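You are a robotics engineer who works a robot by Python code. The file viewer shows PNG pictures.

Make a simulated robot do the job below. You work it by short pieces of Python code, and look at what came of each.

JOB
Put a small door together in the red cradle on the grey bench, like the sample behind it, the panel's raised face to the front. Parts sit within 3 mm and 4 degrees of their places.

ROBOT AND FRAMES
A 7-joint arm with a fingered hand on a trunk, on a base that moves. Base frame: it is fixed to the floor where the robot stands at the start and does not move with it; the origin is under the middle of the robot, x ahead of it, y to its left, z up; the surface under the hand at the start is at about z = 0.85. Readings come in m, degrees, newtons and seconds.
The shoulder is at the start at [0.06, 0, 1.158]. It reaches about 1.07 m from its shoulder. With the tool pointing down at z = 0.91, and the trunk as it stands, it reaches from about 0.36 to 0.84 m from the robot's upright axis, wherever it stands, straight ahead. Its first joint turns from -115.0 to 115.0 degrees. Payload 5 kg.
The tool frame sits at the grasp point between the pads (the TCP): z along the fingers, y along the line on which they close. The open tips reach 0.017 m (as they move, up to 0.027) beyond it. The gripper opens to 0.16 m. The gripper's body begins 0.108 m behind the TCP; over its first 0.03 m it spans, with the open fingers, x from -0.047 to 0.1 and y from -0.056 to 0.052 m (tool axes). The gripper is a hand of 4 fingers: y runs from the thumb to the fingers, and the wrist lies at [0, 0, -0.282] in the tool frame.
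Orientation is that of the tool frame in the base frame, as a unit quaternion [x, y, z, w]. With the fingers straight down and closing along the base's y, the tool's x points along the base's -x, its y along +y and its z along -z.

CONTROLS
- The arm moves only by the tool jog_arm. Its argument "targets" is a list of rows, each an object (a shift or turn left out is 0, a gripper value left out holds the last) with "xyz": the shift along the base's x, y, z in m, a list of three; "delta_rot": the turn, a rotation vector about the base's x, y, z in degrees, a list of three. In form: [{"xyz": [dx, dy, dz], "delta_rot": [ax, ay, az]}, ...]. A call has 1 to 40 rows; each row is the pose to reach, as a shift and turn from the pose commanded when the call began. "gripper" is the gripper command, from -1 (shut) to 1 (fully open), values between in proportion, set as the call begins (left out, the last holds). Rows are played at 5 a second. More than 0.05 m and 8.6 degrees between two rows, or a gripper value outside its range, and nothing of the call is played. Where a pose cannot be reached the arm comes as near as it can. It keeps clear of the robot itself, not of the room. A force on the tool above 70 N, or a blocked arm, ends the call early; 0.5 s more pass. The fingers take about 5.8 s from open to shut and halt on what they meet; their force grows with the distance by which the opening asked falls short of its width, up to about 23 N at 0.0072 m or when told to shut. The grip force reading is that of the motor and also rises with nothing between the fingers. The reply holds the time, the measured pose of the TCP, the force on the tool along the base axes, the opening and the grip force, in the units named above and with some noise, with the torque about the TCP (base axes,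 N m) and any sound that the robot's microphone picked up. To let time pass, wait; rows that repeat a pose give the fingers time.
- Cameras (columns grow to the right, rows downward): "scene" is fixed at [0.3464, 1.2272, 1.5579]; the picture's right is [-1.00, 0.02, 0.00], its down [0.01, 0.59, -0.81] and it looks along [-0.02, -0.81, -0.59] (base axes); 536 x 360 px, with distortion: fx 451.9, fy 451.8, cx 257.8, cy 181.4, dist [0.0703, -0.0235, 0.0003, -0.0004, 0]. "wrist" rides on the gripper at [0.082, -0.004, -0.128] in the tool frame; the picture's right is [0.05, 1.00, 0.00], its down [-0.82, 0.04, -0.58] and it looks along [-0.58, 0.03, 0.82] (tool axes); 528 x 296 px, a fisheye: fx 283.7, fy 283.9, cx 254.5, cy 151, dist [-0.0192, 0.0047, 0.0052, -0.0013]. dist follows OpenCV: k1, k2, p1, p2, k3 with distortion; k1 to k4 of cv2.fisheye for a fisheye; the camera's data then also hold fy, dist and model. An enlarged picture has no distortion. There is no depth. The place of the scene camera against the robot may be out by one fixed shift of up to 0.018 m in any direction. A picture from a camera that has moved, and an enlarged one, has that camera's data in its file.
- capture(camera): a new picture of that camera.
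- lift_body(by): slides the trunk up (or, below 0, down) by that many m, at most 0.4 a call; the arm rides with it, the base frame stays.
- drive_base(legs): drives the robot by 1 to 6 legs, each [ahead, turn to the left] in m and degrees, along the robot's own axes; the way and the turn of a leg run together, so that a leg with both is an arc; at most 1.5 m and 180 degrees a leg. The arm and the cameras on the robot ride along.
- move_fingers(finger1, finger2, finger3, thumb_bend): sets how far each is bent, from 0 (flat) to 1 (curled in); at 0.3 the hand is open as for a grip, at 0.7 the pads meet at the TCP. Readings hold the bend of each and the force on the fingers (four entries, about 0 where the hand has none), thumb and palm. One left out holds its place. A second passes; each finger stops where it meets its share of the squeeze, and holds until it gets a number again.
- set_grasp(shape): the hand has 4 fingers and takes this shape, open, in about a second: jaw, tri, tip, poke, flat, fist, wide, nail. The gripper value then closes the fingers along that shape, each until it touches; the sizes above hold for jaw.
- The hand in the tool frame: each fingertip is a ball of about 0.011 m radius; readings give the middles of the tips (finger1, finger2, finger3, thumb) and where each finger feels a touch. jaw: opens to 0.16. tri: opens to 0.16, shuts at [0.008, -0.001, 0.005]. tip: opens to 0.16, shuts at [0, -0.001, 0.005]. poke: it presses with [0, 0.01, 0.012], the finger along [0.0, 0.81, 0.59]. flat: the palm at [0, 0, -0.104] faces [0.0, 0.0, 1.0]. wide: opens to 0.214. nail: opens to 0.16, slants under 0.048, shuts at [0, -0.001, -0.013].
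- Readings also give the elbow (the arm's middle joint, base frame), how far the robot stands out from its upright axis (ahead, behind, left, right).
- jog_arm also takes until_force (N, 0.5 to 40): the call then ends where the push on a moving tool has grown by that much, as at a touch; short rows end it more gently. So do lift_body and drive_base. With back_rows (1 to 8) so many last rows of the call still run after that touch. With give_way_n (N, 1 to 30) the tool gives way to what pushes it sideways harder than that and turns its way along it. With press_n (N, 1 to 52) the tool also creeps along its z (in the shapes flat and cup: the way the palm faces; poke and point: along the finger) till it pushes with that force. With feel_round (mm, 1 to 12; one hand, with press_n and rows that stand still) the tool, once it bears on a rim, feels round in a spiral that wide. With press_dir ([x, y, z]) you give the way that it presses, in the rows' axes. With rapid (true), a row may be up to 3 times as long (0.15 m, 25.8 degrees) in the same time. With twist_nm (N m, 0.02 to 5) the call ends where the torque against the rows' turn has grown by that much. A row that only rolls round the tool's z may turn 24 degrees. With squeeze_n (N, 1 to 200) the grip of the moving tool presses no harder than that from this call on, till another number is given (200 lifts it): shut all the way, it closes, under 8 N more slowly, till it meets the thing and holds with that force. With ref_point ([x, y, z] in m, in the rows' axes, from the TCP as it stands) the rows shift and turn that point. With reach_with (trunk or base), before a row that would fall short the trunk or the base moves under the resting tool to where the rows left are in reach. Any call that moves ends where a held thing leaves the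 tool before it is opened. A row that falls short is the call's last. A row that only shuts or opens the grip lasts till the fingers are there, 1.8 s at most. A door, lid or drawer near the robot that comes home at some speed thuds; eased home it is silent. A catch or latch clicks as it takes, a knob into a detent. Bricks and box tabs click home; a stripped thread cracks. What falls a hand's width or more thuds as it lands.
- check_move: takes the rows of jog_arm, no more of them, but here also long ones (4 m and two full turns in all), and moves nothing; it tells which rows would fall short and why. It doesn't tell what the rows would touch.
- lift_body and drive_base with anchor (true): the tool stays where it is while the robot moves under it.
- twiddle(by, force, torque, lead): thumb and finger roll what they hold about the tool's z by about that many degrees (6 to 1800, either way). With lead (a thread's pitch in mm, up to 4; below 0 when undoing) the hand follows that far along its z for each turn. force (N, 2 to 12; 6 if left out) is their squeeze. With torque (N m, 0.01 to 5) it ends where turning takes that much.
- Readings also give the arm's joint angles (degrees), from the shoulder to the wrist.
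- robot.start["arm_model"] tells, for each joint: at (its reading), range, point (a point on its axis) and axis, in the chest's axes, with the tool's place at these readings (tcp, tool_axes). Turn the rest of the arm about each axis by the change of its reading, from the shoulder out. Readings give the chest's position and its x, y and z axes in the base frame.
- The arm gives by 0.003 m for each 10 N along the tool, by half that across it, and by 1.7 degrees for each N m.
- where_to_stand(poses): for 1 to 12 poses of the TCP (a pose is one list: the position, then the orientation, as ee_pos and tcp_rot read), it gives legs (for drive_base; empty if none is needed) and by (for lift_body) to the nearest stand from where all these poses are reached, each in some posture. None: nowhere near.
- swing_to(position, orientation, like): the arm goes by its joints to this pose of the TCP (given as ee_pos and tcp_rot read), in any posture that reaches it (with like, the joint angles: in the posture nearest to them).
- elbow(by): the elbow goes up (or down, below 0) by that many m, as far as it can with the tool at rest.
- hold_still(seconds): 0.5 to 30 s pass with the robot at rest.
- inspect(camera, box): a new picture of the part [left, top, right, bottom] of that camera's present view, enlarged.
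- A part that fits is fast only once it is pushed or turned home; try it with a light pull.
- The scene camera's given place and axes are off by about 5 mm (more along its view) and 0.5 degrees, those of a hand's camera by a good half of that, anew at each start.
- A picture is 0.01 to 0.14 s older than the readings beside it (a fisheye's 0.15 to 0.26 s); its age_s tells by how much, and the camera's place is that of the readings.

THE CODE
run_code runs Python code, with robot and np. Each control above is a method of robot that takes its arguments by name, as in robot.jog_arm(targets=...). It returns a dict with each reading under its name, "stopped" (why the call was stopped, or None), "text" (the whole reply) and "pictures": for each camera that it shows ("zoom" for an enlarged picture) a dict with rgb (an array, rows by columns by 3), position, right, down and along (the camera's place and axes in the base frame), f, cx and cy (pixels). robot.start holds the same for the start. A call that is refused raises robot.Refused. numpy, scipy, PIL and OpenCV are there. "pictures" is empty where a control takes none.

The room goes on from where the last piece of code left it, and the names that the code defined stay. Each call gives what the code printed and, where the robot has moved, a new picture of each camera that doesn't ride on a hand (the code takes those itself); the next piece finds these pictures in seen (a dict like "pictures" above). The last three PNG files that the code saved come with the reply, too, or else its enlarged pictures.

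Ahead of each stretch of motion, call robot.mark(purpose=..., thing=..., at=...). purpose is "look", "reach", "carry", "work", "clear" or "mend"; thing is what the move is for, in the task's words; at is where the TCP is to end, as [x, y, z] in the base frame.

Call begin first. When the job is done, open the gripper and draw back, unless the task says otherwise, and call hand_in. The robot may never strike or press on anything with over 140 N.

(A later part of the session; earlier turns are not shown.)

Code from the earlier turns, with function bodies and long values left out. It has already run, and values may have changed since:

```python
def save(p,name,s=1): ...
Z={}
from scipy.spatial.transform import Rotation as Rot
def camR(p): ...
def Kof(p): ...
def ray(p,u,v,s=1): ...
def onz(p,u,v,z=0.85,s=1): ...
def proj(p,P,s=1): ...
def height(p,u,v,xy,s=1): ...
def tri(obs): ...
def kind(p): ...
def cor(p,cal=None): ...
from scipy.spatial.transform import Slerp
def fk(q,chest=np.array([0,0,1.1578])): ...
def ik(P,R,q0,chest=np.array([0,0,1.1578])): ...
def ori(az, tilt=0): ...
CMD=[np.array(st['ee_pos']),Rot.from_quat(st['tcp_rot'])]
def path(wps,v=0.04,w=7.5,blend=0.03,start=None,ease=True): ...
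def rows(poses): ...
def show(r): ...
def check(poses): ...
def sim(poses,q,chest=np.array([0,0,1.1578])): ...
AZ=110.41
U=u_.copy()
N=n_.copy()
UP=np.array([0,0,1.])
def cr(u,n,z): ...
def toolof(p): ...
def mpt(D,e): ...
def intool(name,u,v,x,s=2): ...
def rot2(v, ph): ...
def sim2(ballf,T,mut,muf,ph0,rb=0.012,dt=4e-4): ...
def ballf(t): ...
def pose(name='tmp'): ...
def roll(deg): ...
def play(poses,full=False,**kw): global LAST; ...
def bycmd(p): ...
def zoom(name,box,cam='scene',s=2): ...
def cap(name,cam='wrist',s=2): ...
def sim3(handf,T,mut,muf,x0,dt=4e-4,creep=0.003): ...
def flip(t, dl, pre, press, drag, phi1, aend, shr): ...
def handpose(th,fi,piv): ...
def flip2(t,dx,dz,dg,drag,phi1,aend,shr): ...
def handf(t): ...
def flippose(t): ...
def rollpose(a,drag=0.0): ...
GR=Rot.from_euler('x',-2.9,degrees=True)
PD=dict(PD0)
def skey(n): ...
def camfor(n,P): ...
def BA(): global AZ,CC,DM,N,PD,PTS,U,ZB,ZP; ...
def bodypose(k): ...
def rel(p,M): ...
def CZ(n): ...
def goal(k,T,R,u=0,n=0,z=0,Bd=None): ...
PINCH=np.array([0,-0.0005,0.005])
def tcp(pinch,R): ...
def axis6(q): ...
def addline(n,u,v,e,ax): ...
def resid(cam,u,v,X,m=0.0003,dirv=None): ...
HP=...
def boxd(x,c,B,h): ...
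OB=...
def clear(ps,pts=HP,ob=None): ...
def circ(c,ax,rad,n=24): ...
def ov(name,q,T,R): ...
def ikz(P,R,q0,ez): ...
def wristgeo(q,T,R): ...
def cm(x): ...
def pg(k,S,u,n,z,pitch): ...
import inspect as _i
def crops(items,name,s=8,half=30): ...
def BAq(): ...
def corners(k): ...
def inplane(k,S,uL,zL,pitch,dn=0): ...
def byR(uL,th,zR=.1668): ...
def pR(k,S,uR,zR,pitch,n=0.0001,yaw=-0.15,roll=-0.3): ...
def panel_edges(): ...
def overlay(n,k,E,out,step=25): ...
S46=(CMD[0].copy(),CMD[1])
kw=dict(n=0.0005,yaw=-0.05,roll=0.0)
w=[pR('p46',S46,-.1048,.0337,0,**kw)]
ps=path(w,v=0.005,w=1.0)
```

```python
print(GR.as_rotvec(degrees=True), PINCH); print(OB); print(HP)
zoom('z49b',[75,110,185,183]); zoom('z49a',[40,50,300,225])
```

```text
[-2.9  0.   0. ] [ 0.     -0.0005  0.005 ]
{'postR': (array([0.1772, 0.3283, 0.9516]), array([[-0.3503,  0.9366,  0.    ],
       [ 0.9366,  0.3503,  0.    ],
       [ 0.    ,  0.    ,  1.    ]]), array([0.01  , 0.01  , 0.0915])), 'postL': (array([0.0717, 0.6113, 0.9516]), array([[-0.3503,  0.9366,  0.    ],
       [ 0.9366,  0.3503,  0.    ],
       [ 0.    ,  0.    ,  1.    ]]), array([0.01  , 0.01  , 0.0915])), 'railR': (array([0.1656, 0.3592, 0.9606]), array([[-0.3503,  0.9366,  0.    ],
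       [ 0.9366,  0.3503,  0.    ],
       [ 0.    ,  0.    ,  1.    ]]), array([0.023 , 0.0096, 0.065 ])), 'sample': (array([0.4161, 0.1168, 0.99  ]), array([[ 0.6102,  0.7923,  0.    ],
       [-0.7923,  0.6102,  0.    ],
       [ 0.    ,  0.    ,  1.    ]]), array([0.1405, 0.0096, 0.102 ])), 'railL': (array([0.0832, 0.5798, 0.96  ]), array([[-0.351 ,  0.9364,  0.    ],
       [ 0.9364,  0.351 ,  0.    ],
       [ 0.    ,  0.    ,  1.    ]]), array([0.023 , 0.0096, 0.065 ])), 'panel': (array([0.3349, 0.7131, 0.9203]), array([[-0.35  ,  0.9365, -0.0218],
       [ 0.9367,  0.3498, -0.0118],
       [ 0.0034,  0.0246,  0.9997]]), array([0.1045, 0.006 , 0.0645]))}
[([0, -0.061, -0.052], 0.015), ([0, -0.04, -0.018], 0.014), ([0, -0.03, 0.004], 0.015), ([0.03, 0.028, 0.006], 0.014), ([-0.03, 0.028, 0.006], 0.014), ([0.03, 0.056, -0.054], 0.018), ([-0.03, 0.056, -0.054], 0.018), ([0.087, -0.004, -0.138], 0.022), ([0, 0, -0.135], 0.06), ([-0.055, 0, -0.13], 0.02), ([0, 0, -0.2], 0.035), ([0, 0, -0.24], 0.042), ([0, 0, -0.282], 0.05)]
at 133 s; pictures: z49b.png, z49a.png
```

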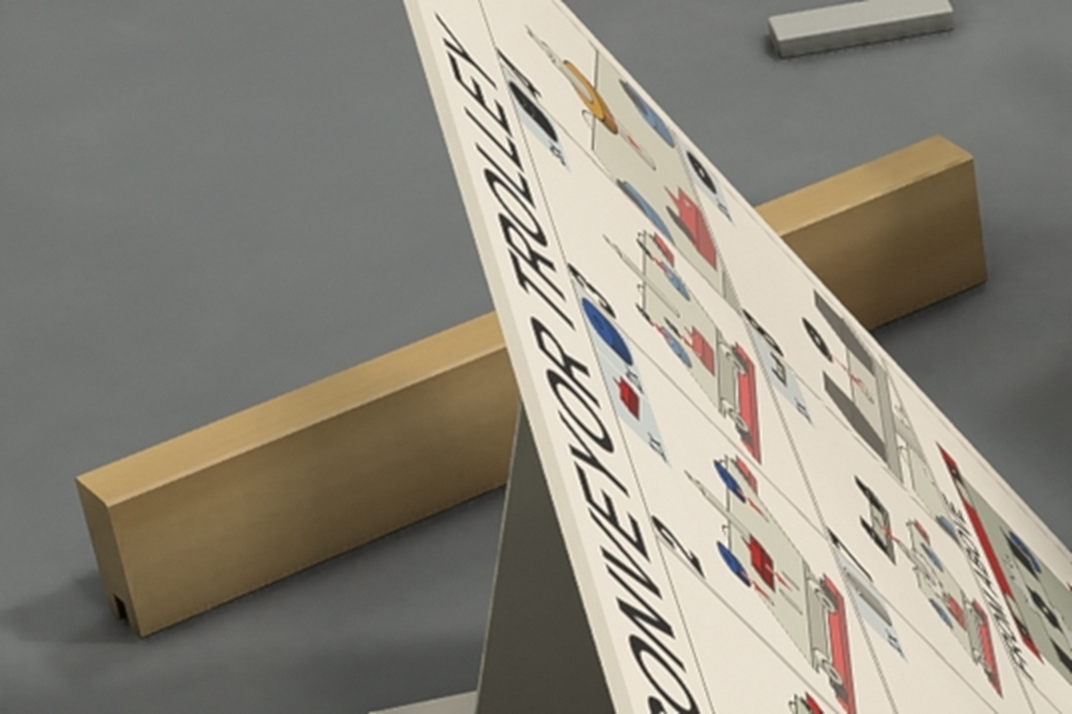

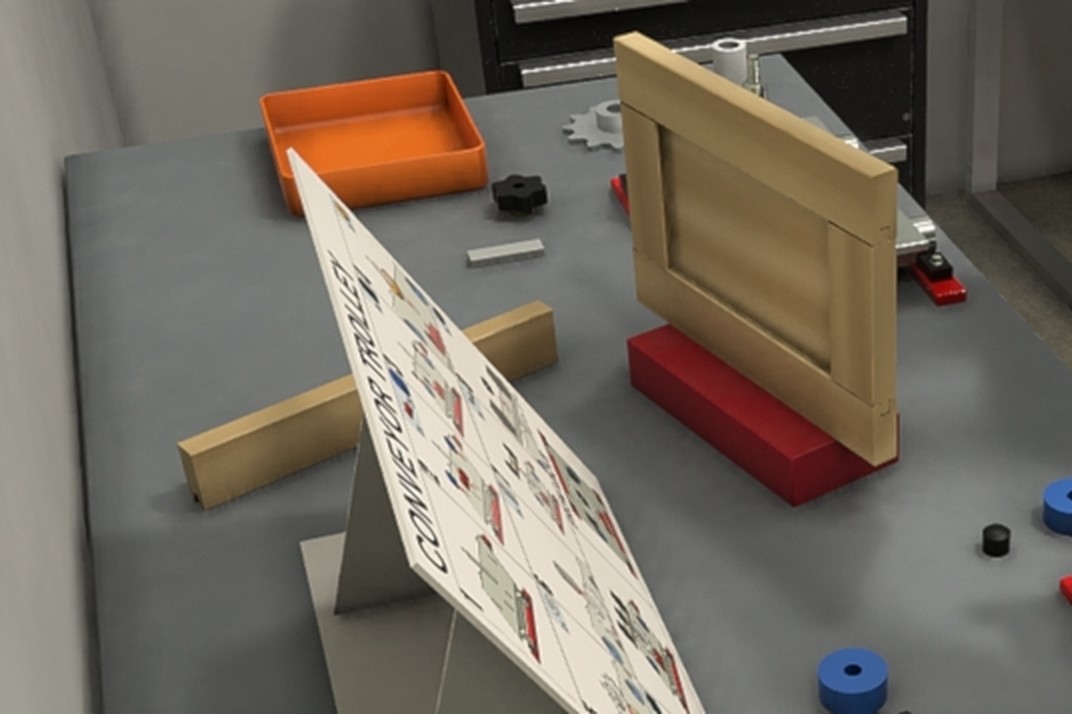

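```python
zt=ZB+PD['W']; c=CZ('z49b')
A=[onz(c,u,v,z,2) for u,v,z in [(76,479,zt-.0005),(107,506,zt-.0005),(974,157,zt-.0005),(939,136,zt-.0005),(141,637,ZB+.0015),(988,280,ZB+.0015)]]
for a in A: print(a)
BC2=np.mean(A[:4],axis=0); d=(A[0]+A[1]-A[2]-A[3]); H2=np.degrees(np.arctan2(d[1],d[0])); print(BC2,H2,np.linalg.norm(d)/2)
q=np.array([[0.38,0.584,.85],[0.523,0.195,.85],[0.663,0.246,1.115],[0.5185,0.642,1.115]]); e1=q[1]-q[0]; e1/=np.linalg.norm(e1); e2=q[2]-q[1]; e2-=e1*(e1@e2); l2=np.linalg.norm(e2); e2/=l2
OB['sheet']=(q.mean(0),np.c_[e1,e2,np.cross(e1,e2)],np.array([.211,l2/2,.004]))
OB['panel']=(cr(0,0,ZP+.1),np.c_[U,N,UP],np.array([.1045,.003,.065])); OB['field']=(cr(0,-.006,ZP+.1),np.c_[U,N,UP],np.array([.075,.003,.036]))
R2=ori(H2)*GR; G2=tcp(np.r_[BC2[:2],ZB+.028],R2); print(G2)
w=[(CMD[0]+[0,0,.11],CMD[1]),(np.array([.17,.44,1.165]),Slerp([0,1],Rot.concatenate([CMD[1],R2]))(.12)),(np.array([.45,.24,1.18]),Slerp([0,1],Rot.concatenate([CMD[1],R2]))(.65)),(np.r_[G2[:2]-[.02,0],1.16],R2),(np.r_[G2[:2],1.06],R2),(np.r_[G2[:2],.94],R2)]
ps=path(w,v=0.04,w=7.5,blend=0.025); print(len(ps)); check(ps)
clear(path(w,v=0.005,w=1,blend=0.025))
print([tuple(cm(p)) for p,_ in ps[:6]])
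```

```text
[0.7884 0.2082 0.8949]
[0.7762 0.2216 0.8949]
[0.5693 0.0329 0.8949]
[0.5817 0.0195 0.8949]
[0.7766 0.2212 0.8517]
[0.5697 0.0327 0.8517]
[0.6789 0.1206 0.8949] 42.380342997818076 0.27990652094171714
[0.6791 0.1204 0.8832]
27
every row is in reach
fingertips at the last pose, as now bent (base frame): [[0.711, 0.13, 0.933], [0.688, 0.11, 0.934], [0.666, 0.09, 0.934], [0.667, 0.133, 0.934]]
postR 0.0401 row 0 pt 9
postL 0.1028 row 0 pt 3
railR 0.0366 row 0 pt 8
sample 0.0762 row 82 pt 4
railL 0.0571 row 0 pt 3
panel 0.0084 row 0 pt 4
sheet 0.0478 row 190 pt 0
field 0.0084 row 3 pt 2
[(np.float64(-3.3), np.float64(-2.8), np.float64(139.0)), (np.float64(-3.3), np.float64(-2.7), np.float64(170.3)), (np.float64(-4.3), np.float64(-1.8), np.float64(209.4)), (np.float64(-12.7), np.float64(5.6), np.float64(246.7)), (np.float64(-29.6), np.float64(20.2), np.float64(278.8)), (np.float64(-54.3), np.float64(39.5), np.float64(301.5))]
at 133 s; pictures: scene
```

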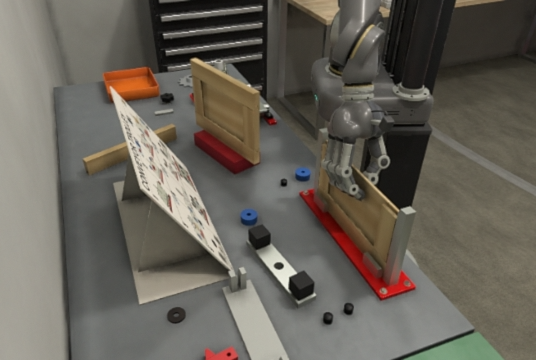

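```python
R0=CMD[1]; up=CMD[0]+[0,0,.085]
robot.mark(purpose='clear',thing='panel',at=[float(x) for x in up])
r=play([(CMD[0].copy(),CMD[1])],gripper=-1+2*.034/.16)
assert r['finger_gap']>0.025
r=play(path([(up,R0)],v=0.035))
assert r['stopped'] is None
sl=Slerp([0,1],Rot.concatenate([R0,R2]))
w=[(np.array([.15,.45,1.15]),sl(.08)),(np.array([.45,.24,1.17]),sl(.65)),(np.r_[G2[:2]-[.02,0],1.15],R2),(np.r_[G2[:2],1.06],R2),(np.r_[G2[:2],.935],R2)]
clear(path(w,v=0.005,w=1,blend=0.025))
robot.mark(purpose='reach',thing='upper long bar of the door',at=[float(x) for x in G2])
r=play(path(w,v=0.04,w=7.5,blend=0.025))
cap('w50'); zoom('z50',[290,110,450,290]); zoom('w50z',[140,0,390,296],'wrist')
```

```text
{'stopped': None, 'time_s': 133.9, 'ee_pos': [0.1219, 0.4652, 0.9825], 'tcp_rot': [0.569, 0.802, 0.131, -0.125], 'ft_force': [0.2, -0.4, -1.3], 'moment': [0.02, -0.02, -0.01], 'finger_gap': 0.0338, 'gripper_force': 0.0, 'bend': [0.61, 0.61, 0.62, 0.61], 'finger forces': [0.0, 0.0, 0.1, 0.1, 0.0, 0.0], 'fingertips': [[0.0305, 0.0264, 0.0069], [-0.0006, 0.0277, 0.0078], [-0.0305, 0.027, 0.0056], [-0.0001, -0.0295, 0.0037]], 'joint angles': [-52.7, 10.5, 26.8, 132.9, 2.1, 20.9, 47.1], 'elbow': [0.1106, 0.0907, 1.5314], 'chest position': [-0.0002, 0.0011, 1.157]}
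cmd [0.1231 0.465  0.9832] meas-cmd [-1.55  0.45 -0.36  0.04  0.09  0.01]
{'stopped': None, 'time_s': 135.4, 'ee_pos': [0.123, 0.4664, 1.0682], 'tcp_rot': [0.569, 0.802, 0.131, -0.125], 'ft_force': [0.8, 0.2, -0.7], 'moment': [0.01, 0.04, -0.02], 'finger_gap': 0.0338, 'gripper_force': 0.0, 'bend': [0.61, 0.61, 0.62, 0.61], 'finger forces': [0.0, 0.0, 0.0, 0.0, 0.1, 0.0], 'fingertips': [[0.0305, 0.0264, 0.0069], [-0.0006, 0.0277, 0.0078], [-0.0305, 0.027, 0.0056], [-0.0001, -0.0295, 0.0037]], 'joint angles': [-49.8, 0.3, 28.3, 128.2, 3.4, 37.6, 39.2], 'elbow': [0.0685, 0.0405, 1.5439], 'chest position': [-0.0001, 0.0012, 1.157]}
cmd [0.1231 0.465  1.0682] meas-cmd [-1.41 -0.21 -0.14  0.06  0.05  0.  ]
postR 0.0958 row 4 pt 4
postL 0.1082 row 0 pt 3
railR 0.0581 row 0 pt 4
sample 0.0667 row 64 pt 4
railL 0.0745 row 0 pt 3
panel 0.0245 row 0 pt 4
sheet 0.0478 row 170 pt 0
field 0.0526 row 0 pt 4
{'stopped': None, 'time_s': 140.9, 'ee_pos': [0.6785, 0.1204, 0.9344], 'tcp_rot': [0.932, 0.362, 0.01, 0.024], 'ft_force': [0.7, -0.1, -0.9], 'moment': [-0.03, -0.02, -0.04], 'finger_gap': 0.0341, 'gripper_force': 0.1, 'bend': [0.61, 0.61, 0.62, 0.61], 'finger forces': [0.1, 0.0, 0.0, 0.0, 0.0, 0.0], 'fingertips': [[0.0305, 0.0264, 0.0069], [-0.0006, 0.0277, 0.0078], [-0.0305, 0.027, 0.0056], [-0.0001, -0.0295, 0.0037]], 'joint angles': [-15.9, 41.6, -5.6, 85.6, -14.4, 60.1, 42.1], 'elbow': [0.3362, 0.0749, 1.4244], 'chest position': [-0.0003, 0.001, 1.1571]}
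cmd [0.6791 0.1204 0.935 ] meas-cmd [-1.19  0.27 -0.27 -0.01  0.04 -0.04]
at 141 s; pictures: scene, w50.png, z50.png, w50z.png
```

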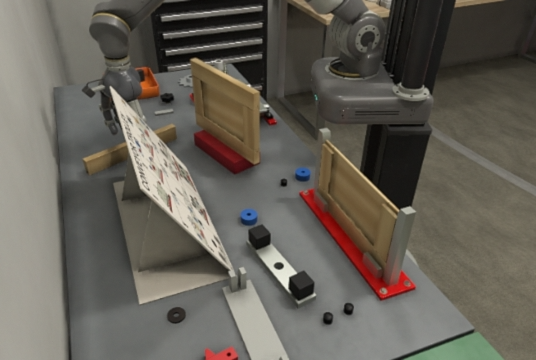

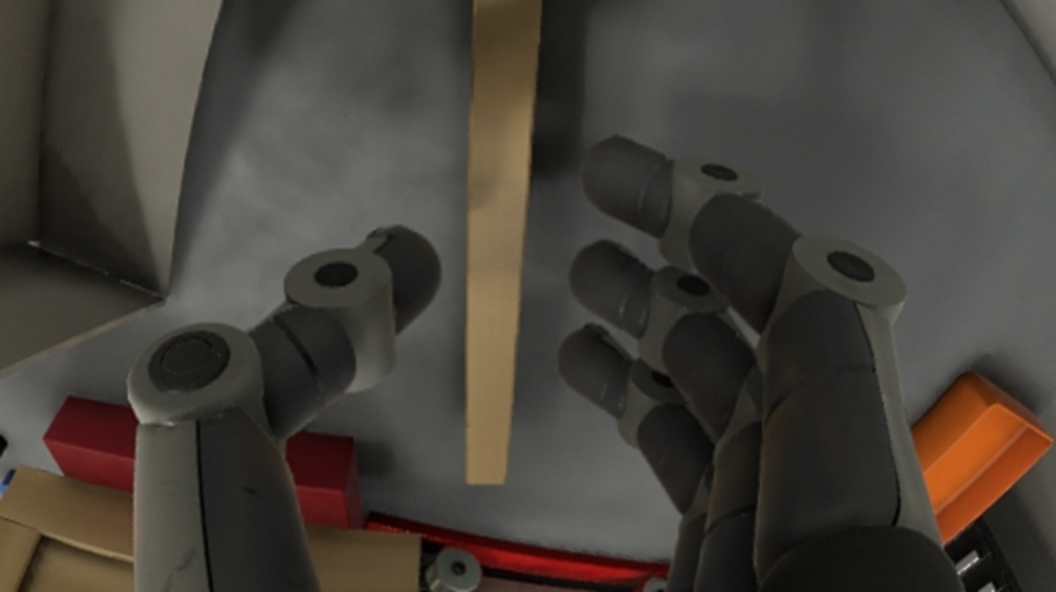

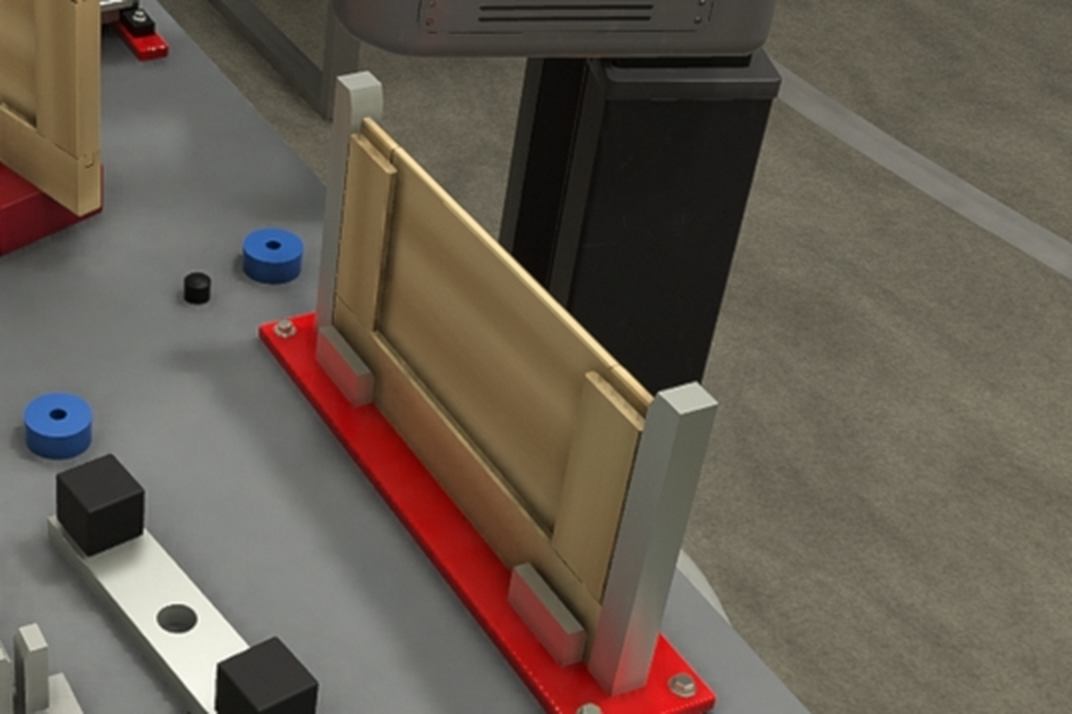

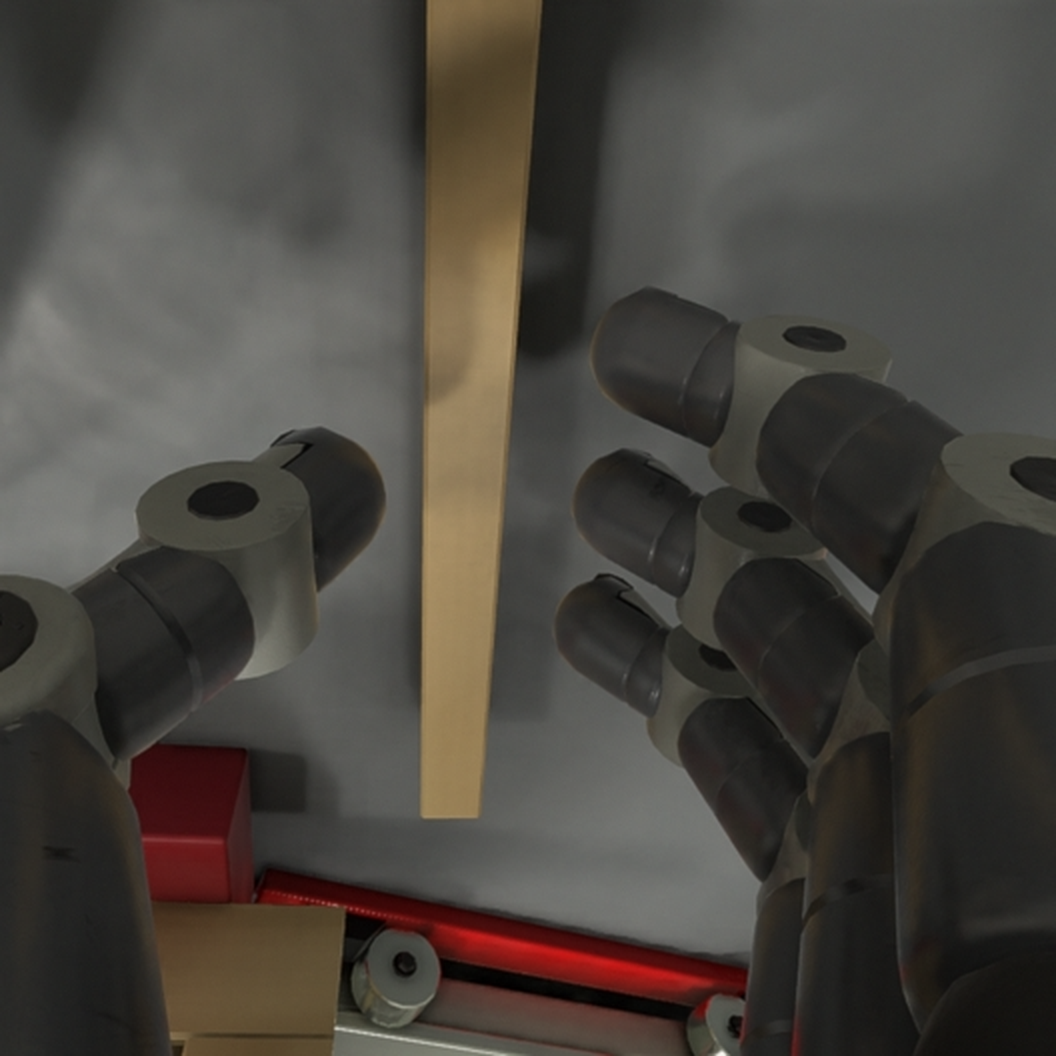

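```python
c=CZ('w50z'); B=[onz(c,u,v,zt-.0007,2) for u,v in [(426,2),(543,2),(480.5,818),(420.5,818)]]
for b in B: print(b)
e=(B[2]+B[3])/2; d=(B[0]+B[1])/2-e; d/=np.linalg.norm(d); print(np.linalg.norm(B[0]-B[1]),np.linalg.norm(B[2]-B[3]),np.degrees(np.arctan2(d[1],d[0])), e+d*PD['Lh'], BC2)
```

```text
[0.7283 0.18   0.8947]
[0.7423 0.1662 0.8947]
[0.5805 0.0179 0.8947]
[0.5678 0.0323 0.8947]
0.019605415172360606 0.01917256654986331 42.552427308899354 [0.6775 0.12   0.8947] [0.6789 0.1206 0.8949]
at 141 s; pictures: none, as the robot has not moved
```

```python
R2=ori(42.5)*GR; G2=tcp(np.array([.6780,.1203,ZB+.028]),R2)
robot.mark(purpose='reach',thing='upper long bar of the door',at=[float(x) for x in G2])
r=play(path([(G2,R2)],v=0.018),gripper=-1+2*.029/.16)
assert r['stopped'] is None
r=play([(G2,R2)],gripper=-1,squeeze_n=10,full=True)
zoom('w51z',[140,0,390,296],'wrist'); zoom('z51b',[60,90,200,183])
```

```text
{'stopped': None, 'time_s': 142.4, 'ee_pos': [0.678, 0.1213, 0.882], 'tcp_rot': [0.932, 0.362, 0.01, 0.024], 'ft_force': [-0.3, 0.5, -0.6], 'moment': [-0.05, 0.04, 0.02], 'finger_gap': 0.0289, 'gripper_force': 0.0, 'bend': [0.63, 0.63, 0.63, 0.63], 'finger forces': [0.1, 0.1, 0.0, 0.1, 0.0, 0.0], 'fingertips': [[0.0309, 0.0259, 0.0066], [0.0, 0.0251, 0.0062], [-0.0298, 0.0244, 0.0064], [0.0002, -0.0268, 0.0044]], 'joint angles': [-15.8, 45.9, -5.3, 86.6, -12.3, 53.7, 44.1], 'elbow': [0.3549, 0.0807, 1.3996], 'chest position': [-0.0002, 0.001, 1.1571]}
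cmd [0.6782 0.1201 0.8832] meas-cmd [-1.14  1.18 -1.41 -0.02  0.05  0.02]
time_s: 143.7
ee_pos: [0.678, 0.1215, 0.8818]
tcp_rot: [0.932, 0.362, 0.01, 0.024]
ft_force: [-0.5, 0.8, 0.2]
mean force: [-0.16, -0.13, 0.34]
moment: [-0.01, 0.01, 0.0]
finger_gap: 0.0148
gripper_force: 10.3
shape: jaw
bend: [0.66, 0.66, 0.66, 0.67]
finger forces: [2.9, 4.2, 2.9, 0.1, 10.4, 0.0]
fingertips: [[0.0299, 0.019, 0.0059], [0.0003, 0.0189, 0.0059], [-0.0299, 0.0191, 0.0059], [0.0006, -0.0191, 0.0042]]
touch: [[0.0298, 0.0098, 0.0057], [-0.0002, 0.0103, 0.006], [-0.03, 0.0098, 0.007], [0.0005, -0.009, 0.0055]]
joint angles: [-15.8, 45.9, -5.3, 86.6, -12.3, 53.7, 44.1]
elbow: [0.3549, 0.0807, 1.3996]
joints allow a turn about the tool's z of: [200.0, -240.0]
trunk travel left (down, up): [-0.767, 0.223]
robot x, y, heading: [-0.0029, 0.002, -0.2]
stands out: [0.756, 0.302, 0.345, 0.345]
chest position: [-0.0, 0.001, 1.1571]
chest axes: [[1.0, 0.0, -0.0002], [0.0, 1.0, -0.0001], [0.0002, 0.0001, 1.0]]
cmd [0.6782 0.1201 0.8832] meas-cmd [-1.14  1.35 -1.59 -0.02  0.04  0.01]
at 144 s; pictures: scene, w51z.png, z51b.png
```

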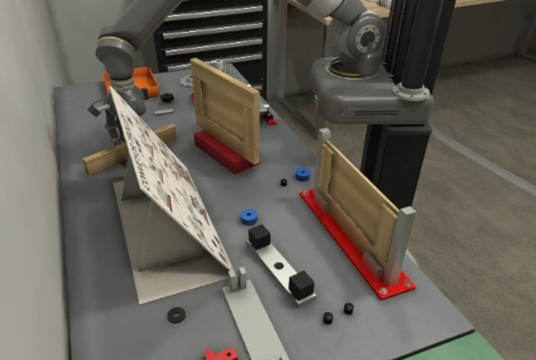

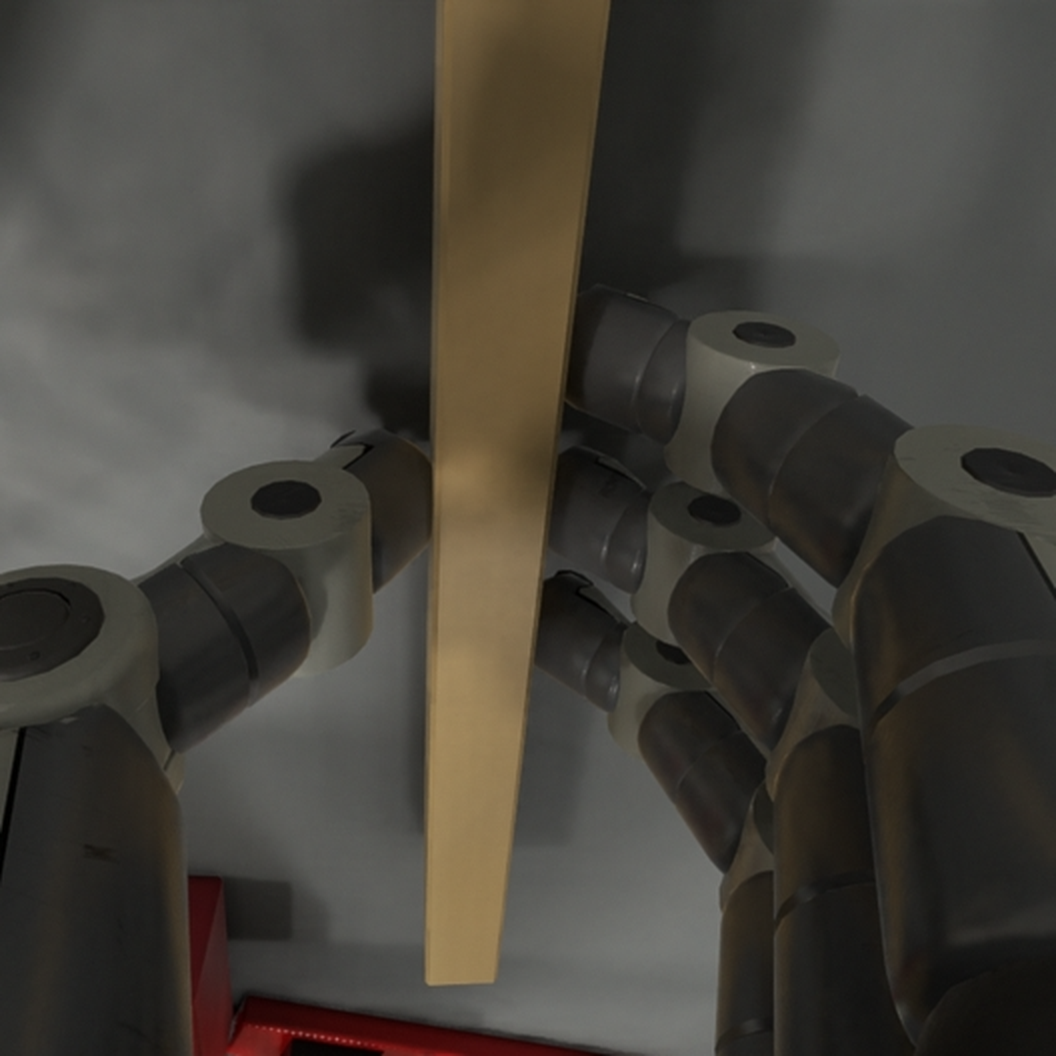

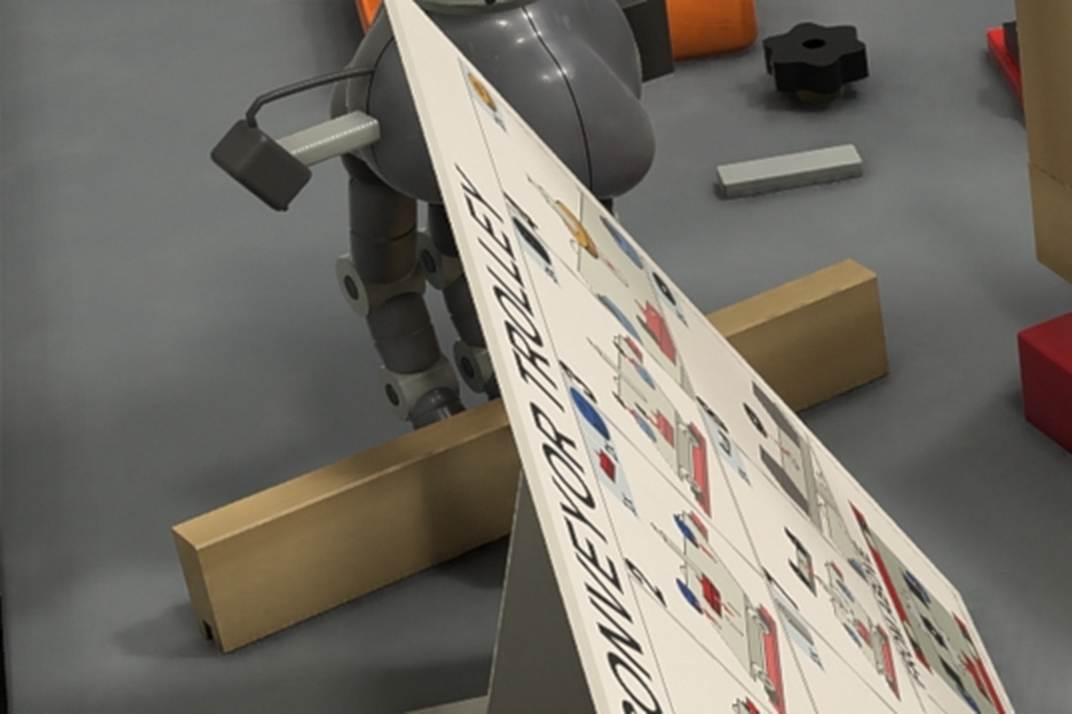

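```python
R3=ori(AZ)*GR; G3=tcp(cr(0,0,ZP+.1554+.027),R3)
robot.mark(purpose='carry',thing='upper long bar of the door',at=[float(x) for x in G3])
r=play(path([(G2+[0,0,.05],R2)],v=0.02),full=True)
zoom('w52z',[140,0,390,296],'wrist'); zoom('z52b',[60,90,200,183])
BP=[([x,0,z],.0105) for x in np.linspace(-.135,.135,19) for z in (-.005,.026)]
sl=Slerp([0,1],Rot.concatenate([R2,R3]))
w=[(np.r_[G2[:2],1.19],R2),(np.array([.42,.27,1.195]),sl(.5)),(np.r_[G3[:2]+[.03,-.02],1.17],R3),(np.r_[G3[:2],1.12],R3),(G3+[0,0,.035],R3)]
clear(path(w,v=0.005,w=1,blend=0.025),HP+BP); ps=path(w,v=0.035,w=6,blend=0.025); print(len(ps)); check(ps)
```

```text
time_s: 145.2
ee_pos: [0.6786, 0.1205, 0.933]
tcp_rot: [0.932, 0.362, 0.01, 0.024]
ft_force: [0.0, -0.3, -1.6]
moment: [-0.02, 0.02, 0.01]
finger_gap: 0.0147
gripper_force: 10.2
shape: jaw
bend: [0.66, 0.66, 0.66, 0.67]
finger forces: [3.0, 4.2, 2.9, 0.0, 10.0, 0.0]
fingertips: [[0.0299, 0.019, 0.0059], [0.0003, 0.0189, 0.0059], [-0.0299, 0.0191, 0.0059], [0.0006, -0.0191, 0.0042]]
touch: [[0.0303, 0.0101, 0.0046], [-0.0005, 0.0105, 0.0056], [-0.0302, 0.0101, 0.0059], [-0.0004, -0.0089, 0.0053]]
joint angles: [-16.1, 41.6, -5.9, 86.0, -14.1, 59.7, 42.1]
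elbow: [0.3338, 0.0737, 1.424]
joints allow a turn about the tool's z of: [210.0, -240.0]
trunk travel left (down, up): [-0.767, 0.223]
robot x, y, heading: [-0.0029, 0.002, -0.2]
stands out: [0.756, 0.302, 0.345, 0.345]
chest position: [0.0001, 0.0011, 1.1571]
chest axes: [[1.0, 0.0, -0.0003], [0.0, 1.0, -0.0002], [0.0003, 0.0002, 1.0]]
cmd [0.6782 0.1201 0.9332] meas-cmd [-0.98  0.41  0.25 -0.    0.01  0.03]
postR 0.0037 row 192 pt 14
postL 0.0044 row 192 pt 50
railR 0.0203 row 192 pt 14
sample 0.0569 row 134 pt 16
railL 0.0208 row 192 pt 46
panel 0.021 row 192 pt 20
sheet 0.0382 row 68 pt 46
field 0.0501 row 192 pt 40
30
every row is in reach
fingertips at the last pose, as now bent (base frame): [[0.132, 0.504, 1.077], [0.143, 0.476, 1.077], [0.153, 0.448, 1.077], [0.107, 0.463, 1.077]]
at 145 s; pictures: scene, w52z.png, z52b.png
```

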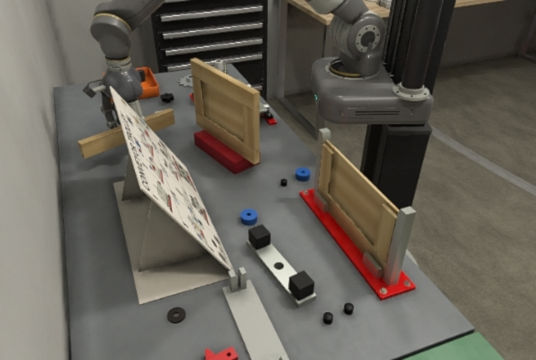

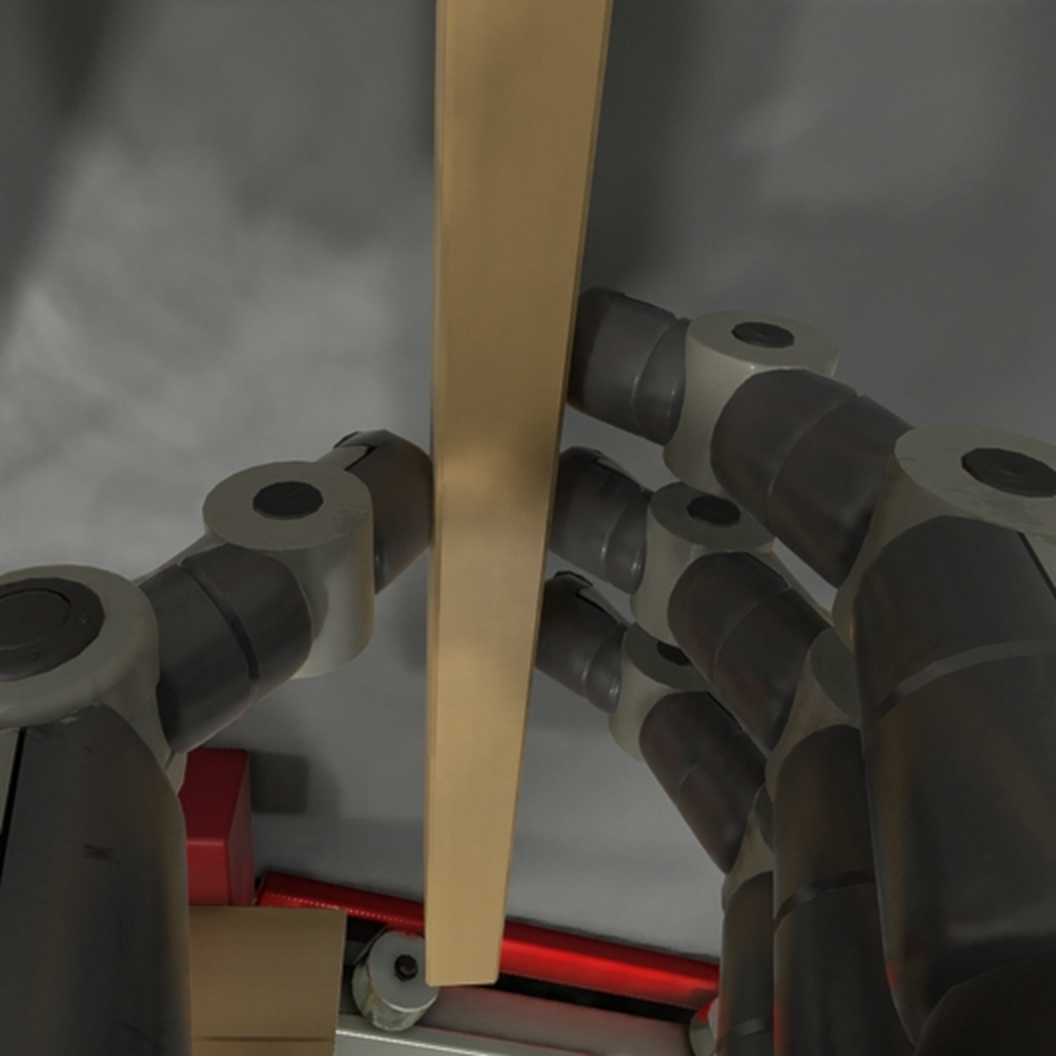

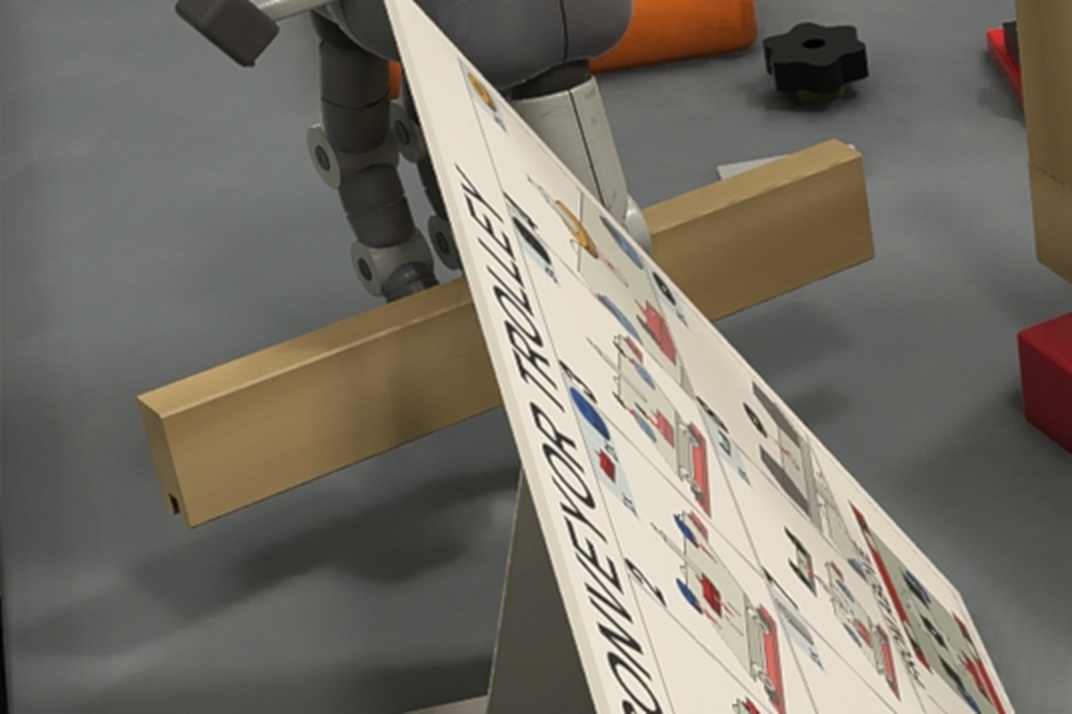

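```python
w=[(np.r_[G2[:2],1.20],R2),(np.array([.42,.27,1.20]),sl(.5)),(np.r_[G3[:2]+[.03,-.02],1.17],R3),(np.r_[G3[:2],1.12],R3),(G3+[0,0,.037],R3)]
r=play(path(w,v=0.035,w=6,blend=0.025)); S53=(CMD[0].copy(),CMD[1])
zoom('w53n',[200,0,300,100],'wrist'); zoom('w53f',[190,190,300,296],'wrist');zoom('z53n',[365,165,455,225]);zoom('z53f',[290,100,380,160])
```

```text
{'stopped': None, 'time_s': 151.7, 'ee_pos': [0.1237, 0.4681, 1.0846], 'tcp_rot': [0.571, 0.82, 0.023, 0.016], 'ft_force': [-0.1, -0.6, -1.3], 'moment': [0.02, -0.01, 0.02], 'finger_gap': 0.0134, 'gripper_force': 9.5, 'bend': [0.66, 0.66, 0.66, 0.67], 'finger forces': [2.5, 3.8, 3.7, 0.1, 10.2, 0.0], 'fingertips': [[0.0299, 0.019, 0.0059], [0.0003, 0.0189, 0.0059], [-0.0297, 0.018, 0.0059], [-0.0005, -0.0189, 0.0051]], 'joint angles': [-58.0, 11.5, 29.0, 110.3, -28.9, 69.1, 52.2], 'elbow': [0.1039, 0.1044, 1.5282], 'chest position': [-0.0002, 0.0012, 1.1571]}
cmd [0.1248 0.4691 1.0843] meas-cmd [-2.71 -1.24  0.39 -0.23 -0.05  0.19]
at 152 s; pictures: scene, w53f.png, z53n.png, z53f.png
```

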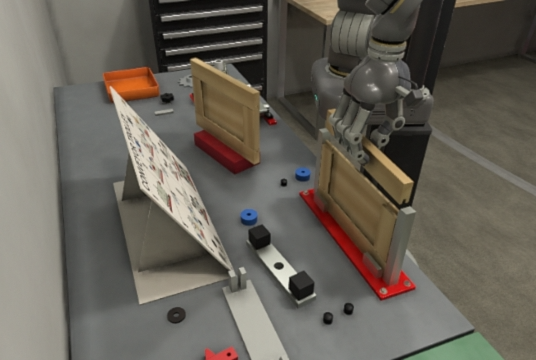

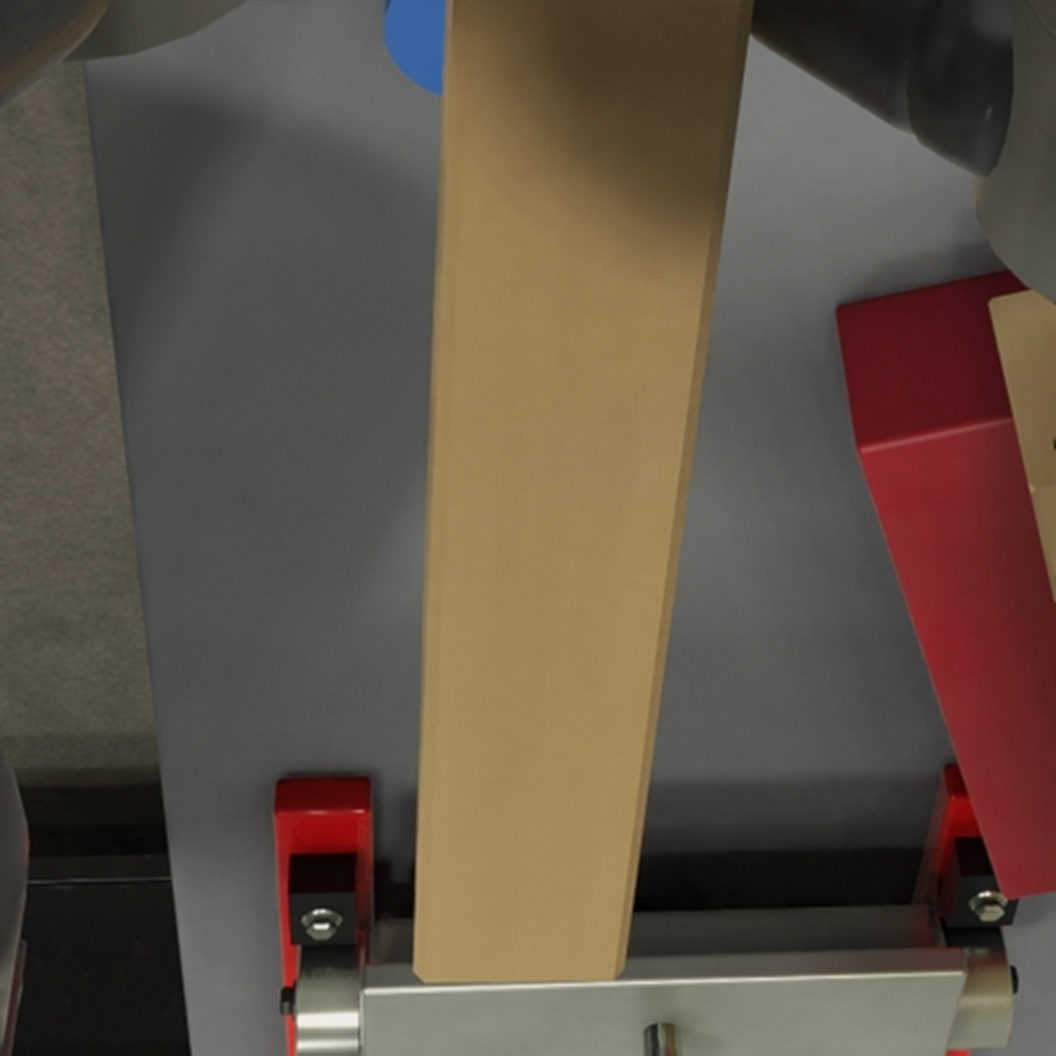

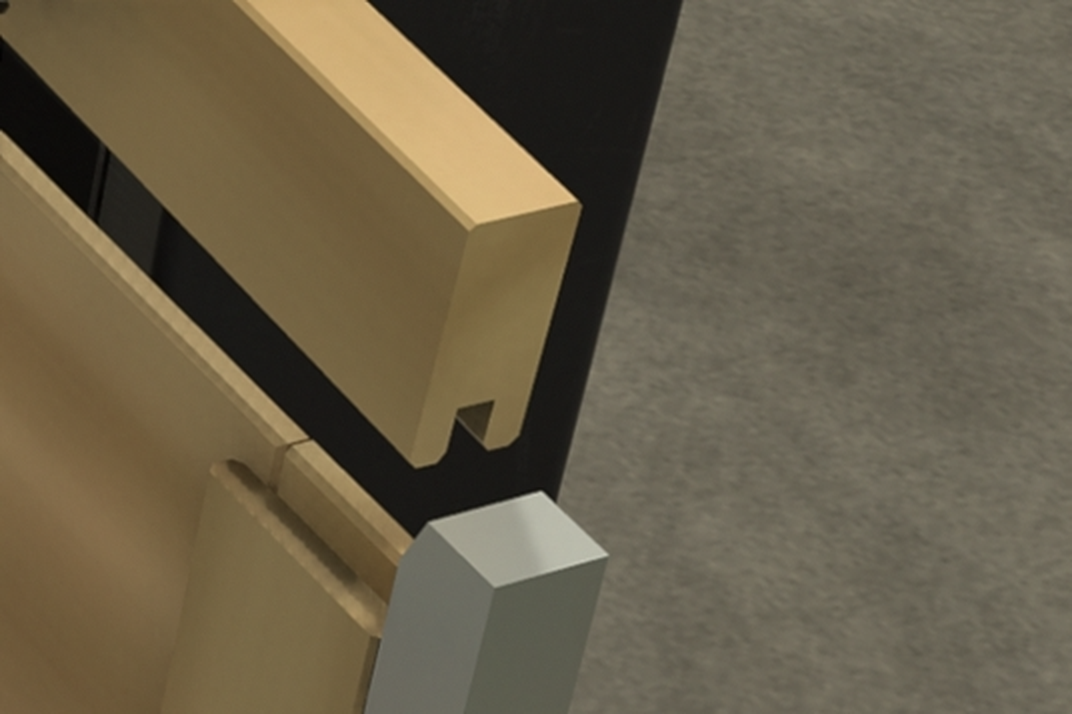

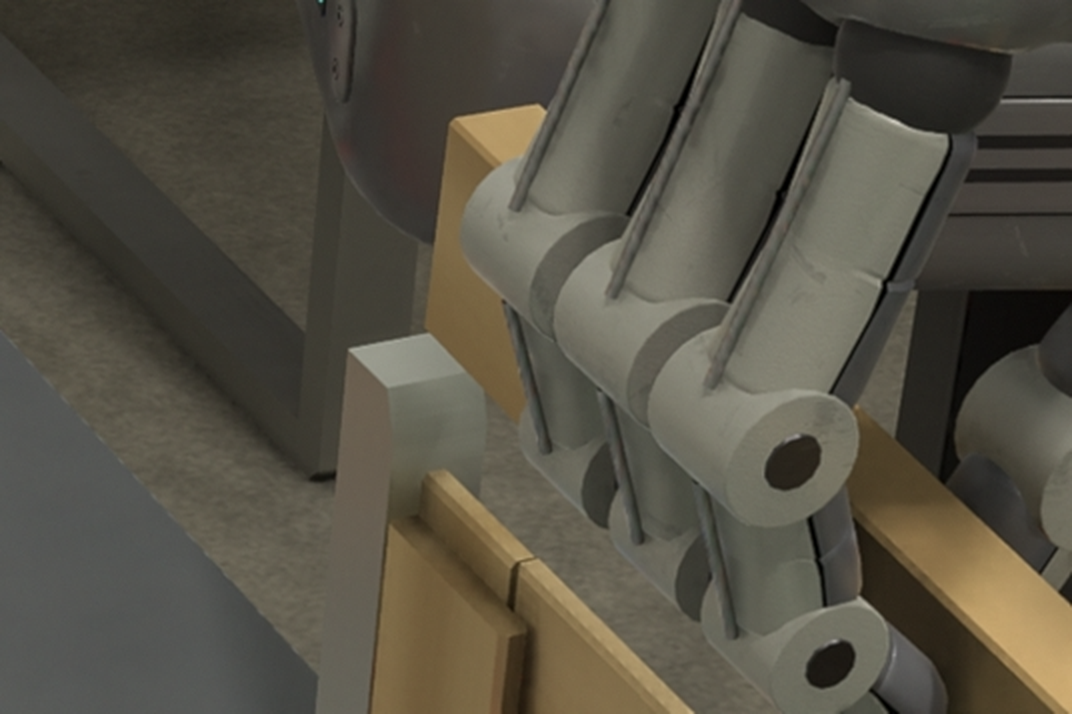

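```python
save(Z['w53n'],'w53n.png',2); zoom('w53m',[190,90,300,200],'wrist')
crops([('z53n',470,430),('z53n',525,220),('z53f',495,120),('z53f',430,340),('z53n',490,540),('z53f',520,570)],'c1.png')
```

```text
z53n origin(2x) 410 370 scale 4.0
z53n origin(2x) 464 160 scale 4.0
z53f origin(2x) 434 60 scale 4.0
z53f origin(2x) 370 280 scale 4.0
z53n origin(2x) 430 480 scale 4.0
z53f origin(2x) 460 510 scale 4.0
at 152 s; pictures: w53n.png, w53m.png, c1.png
```

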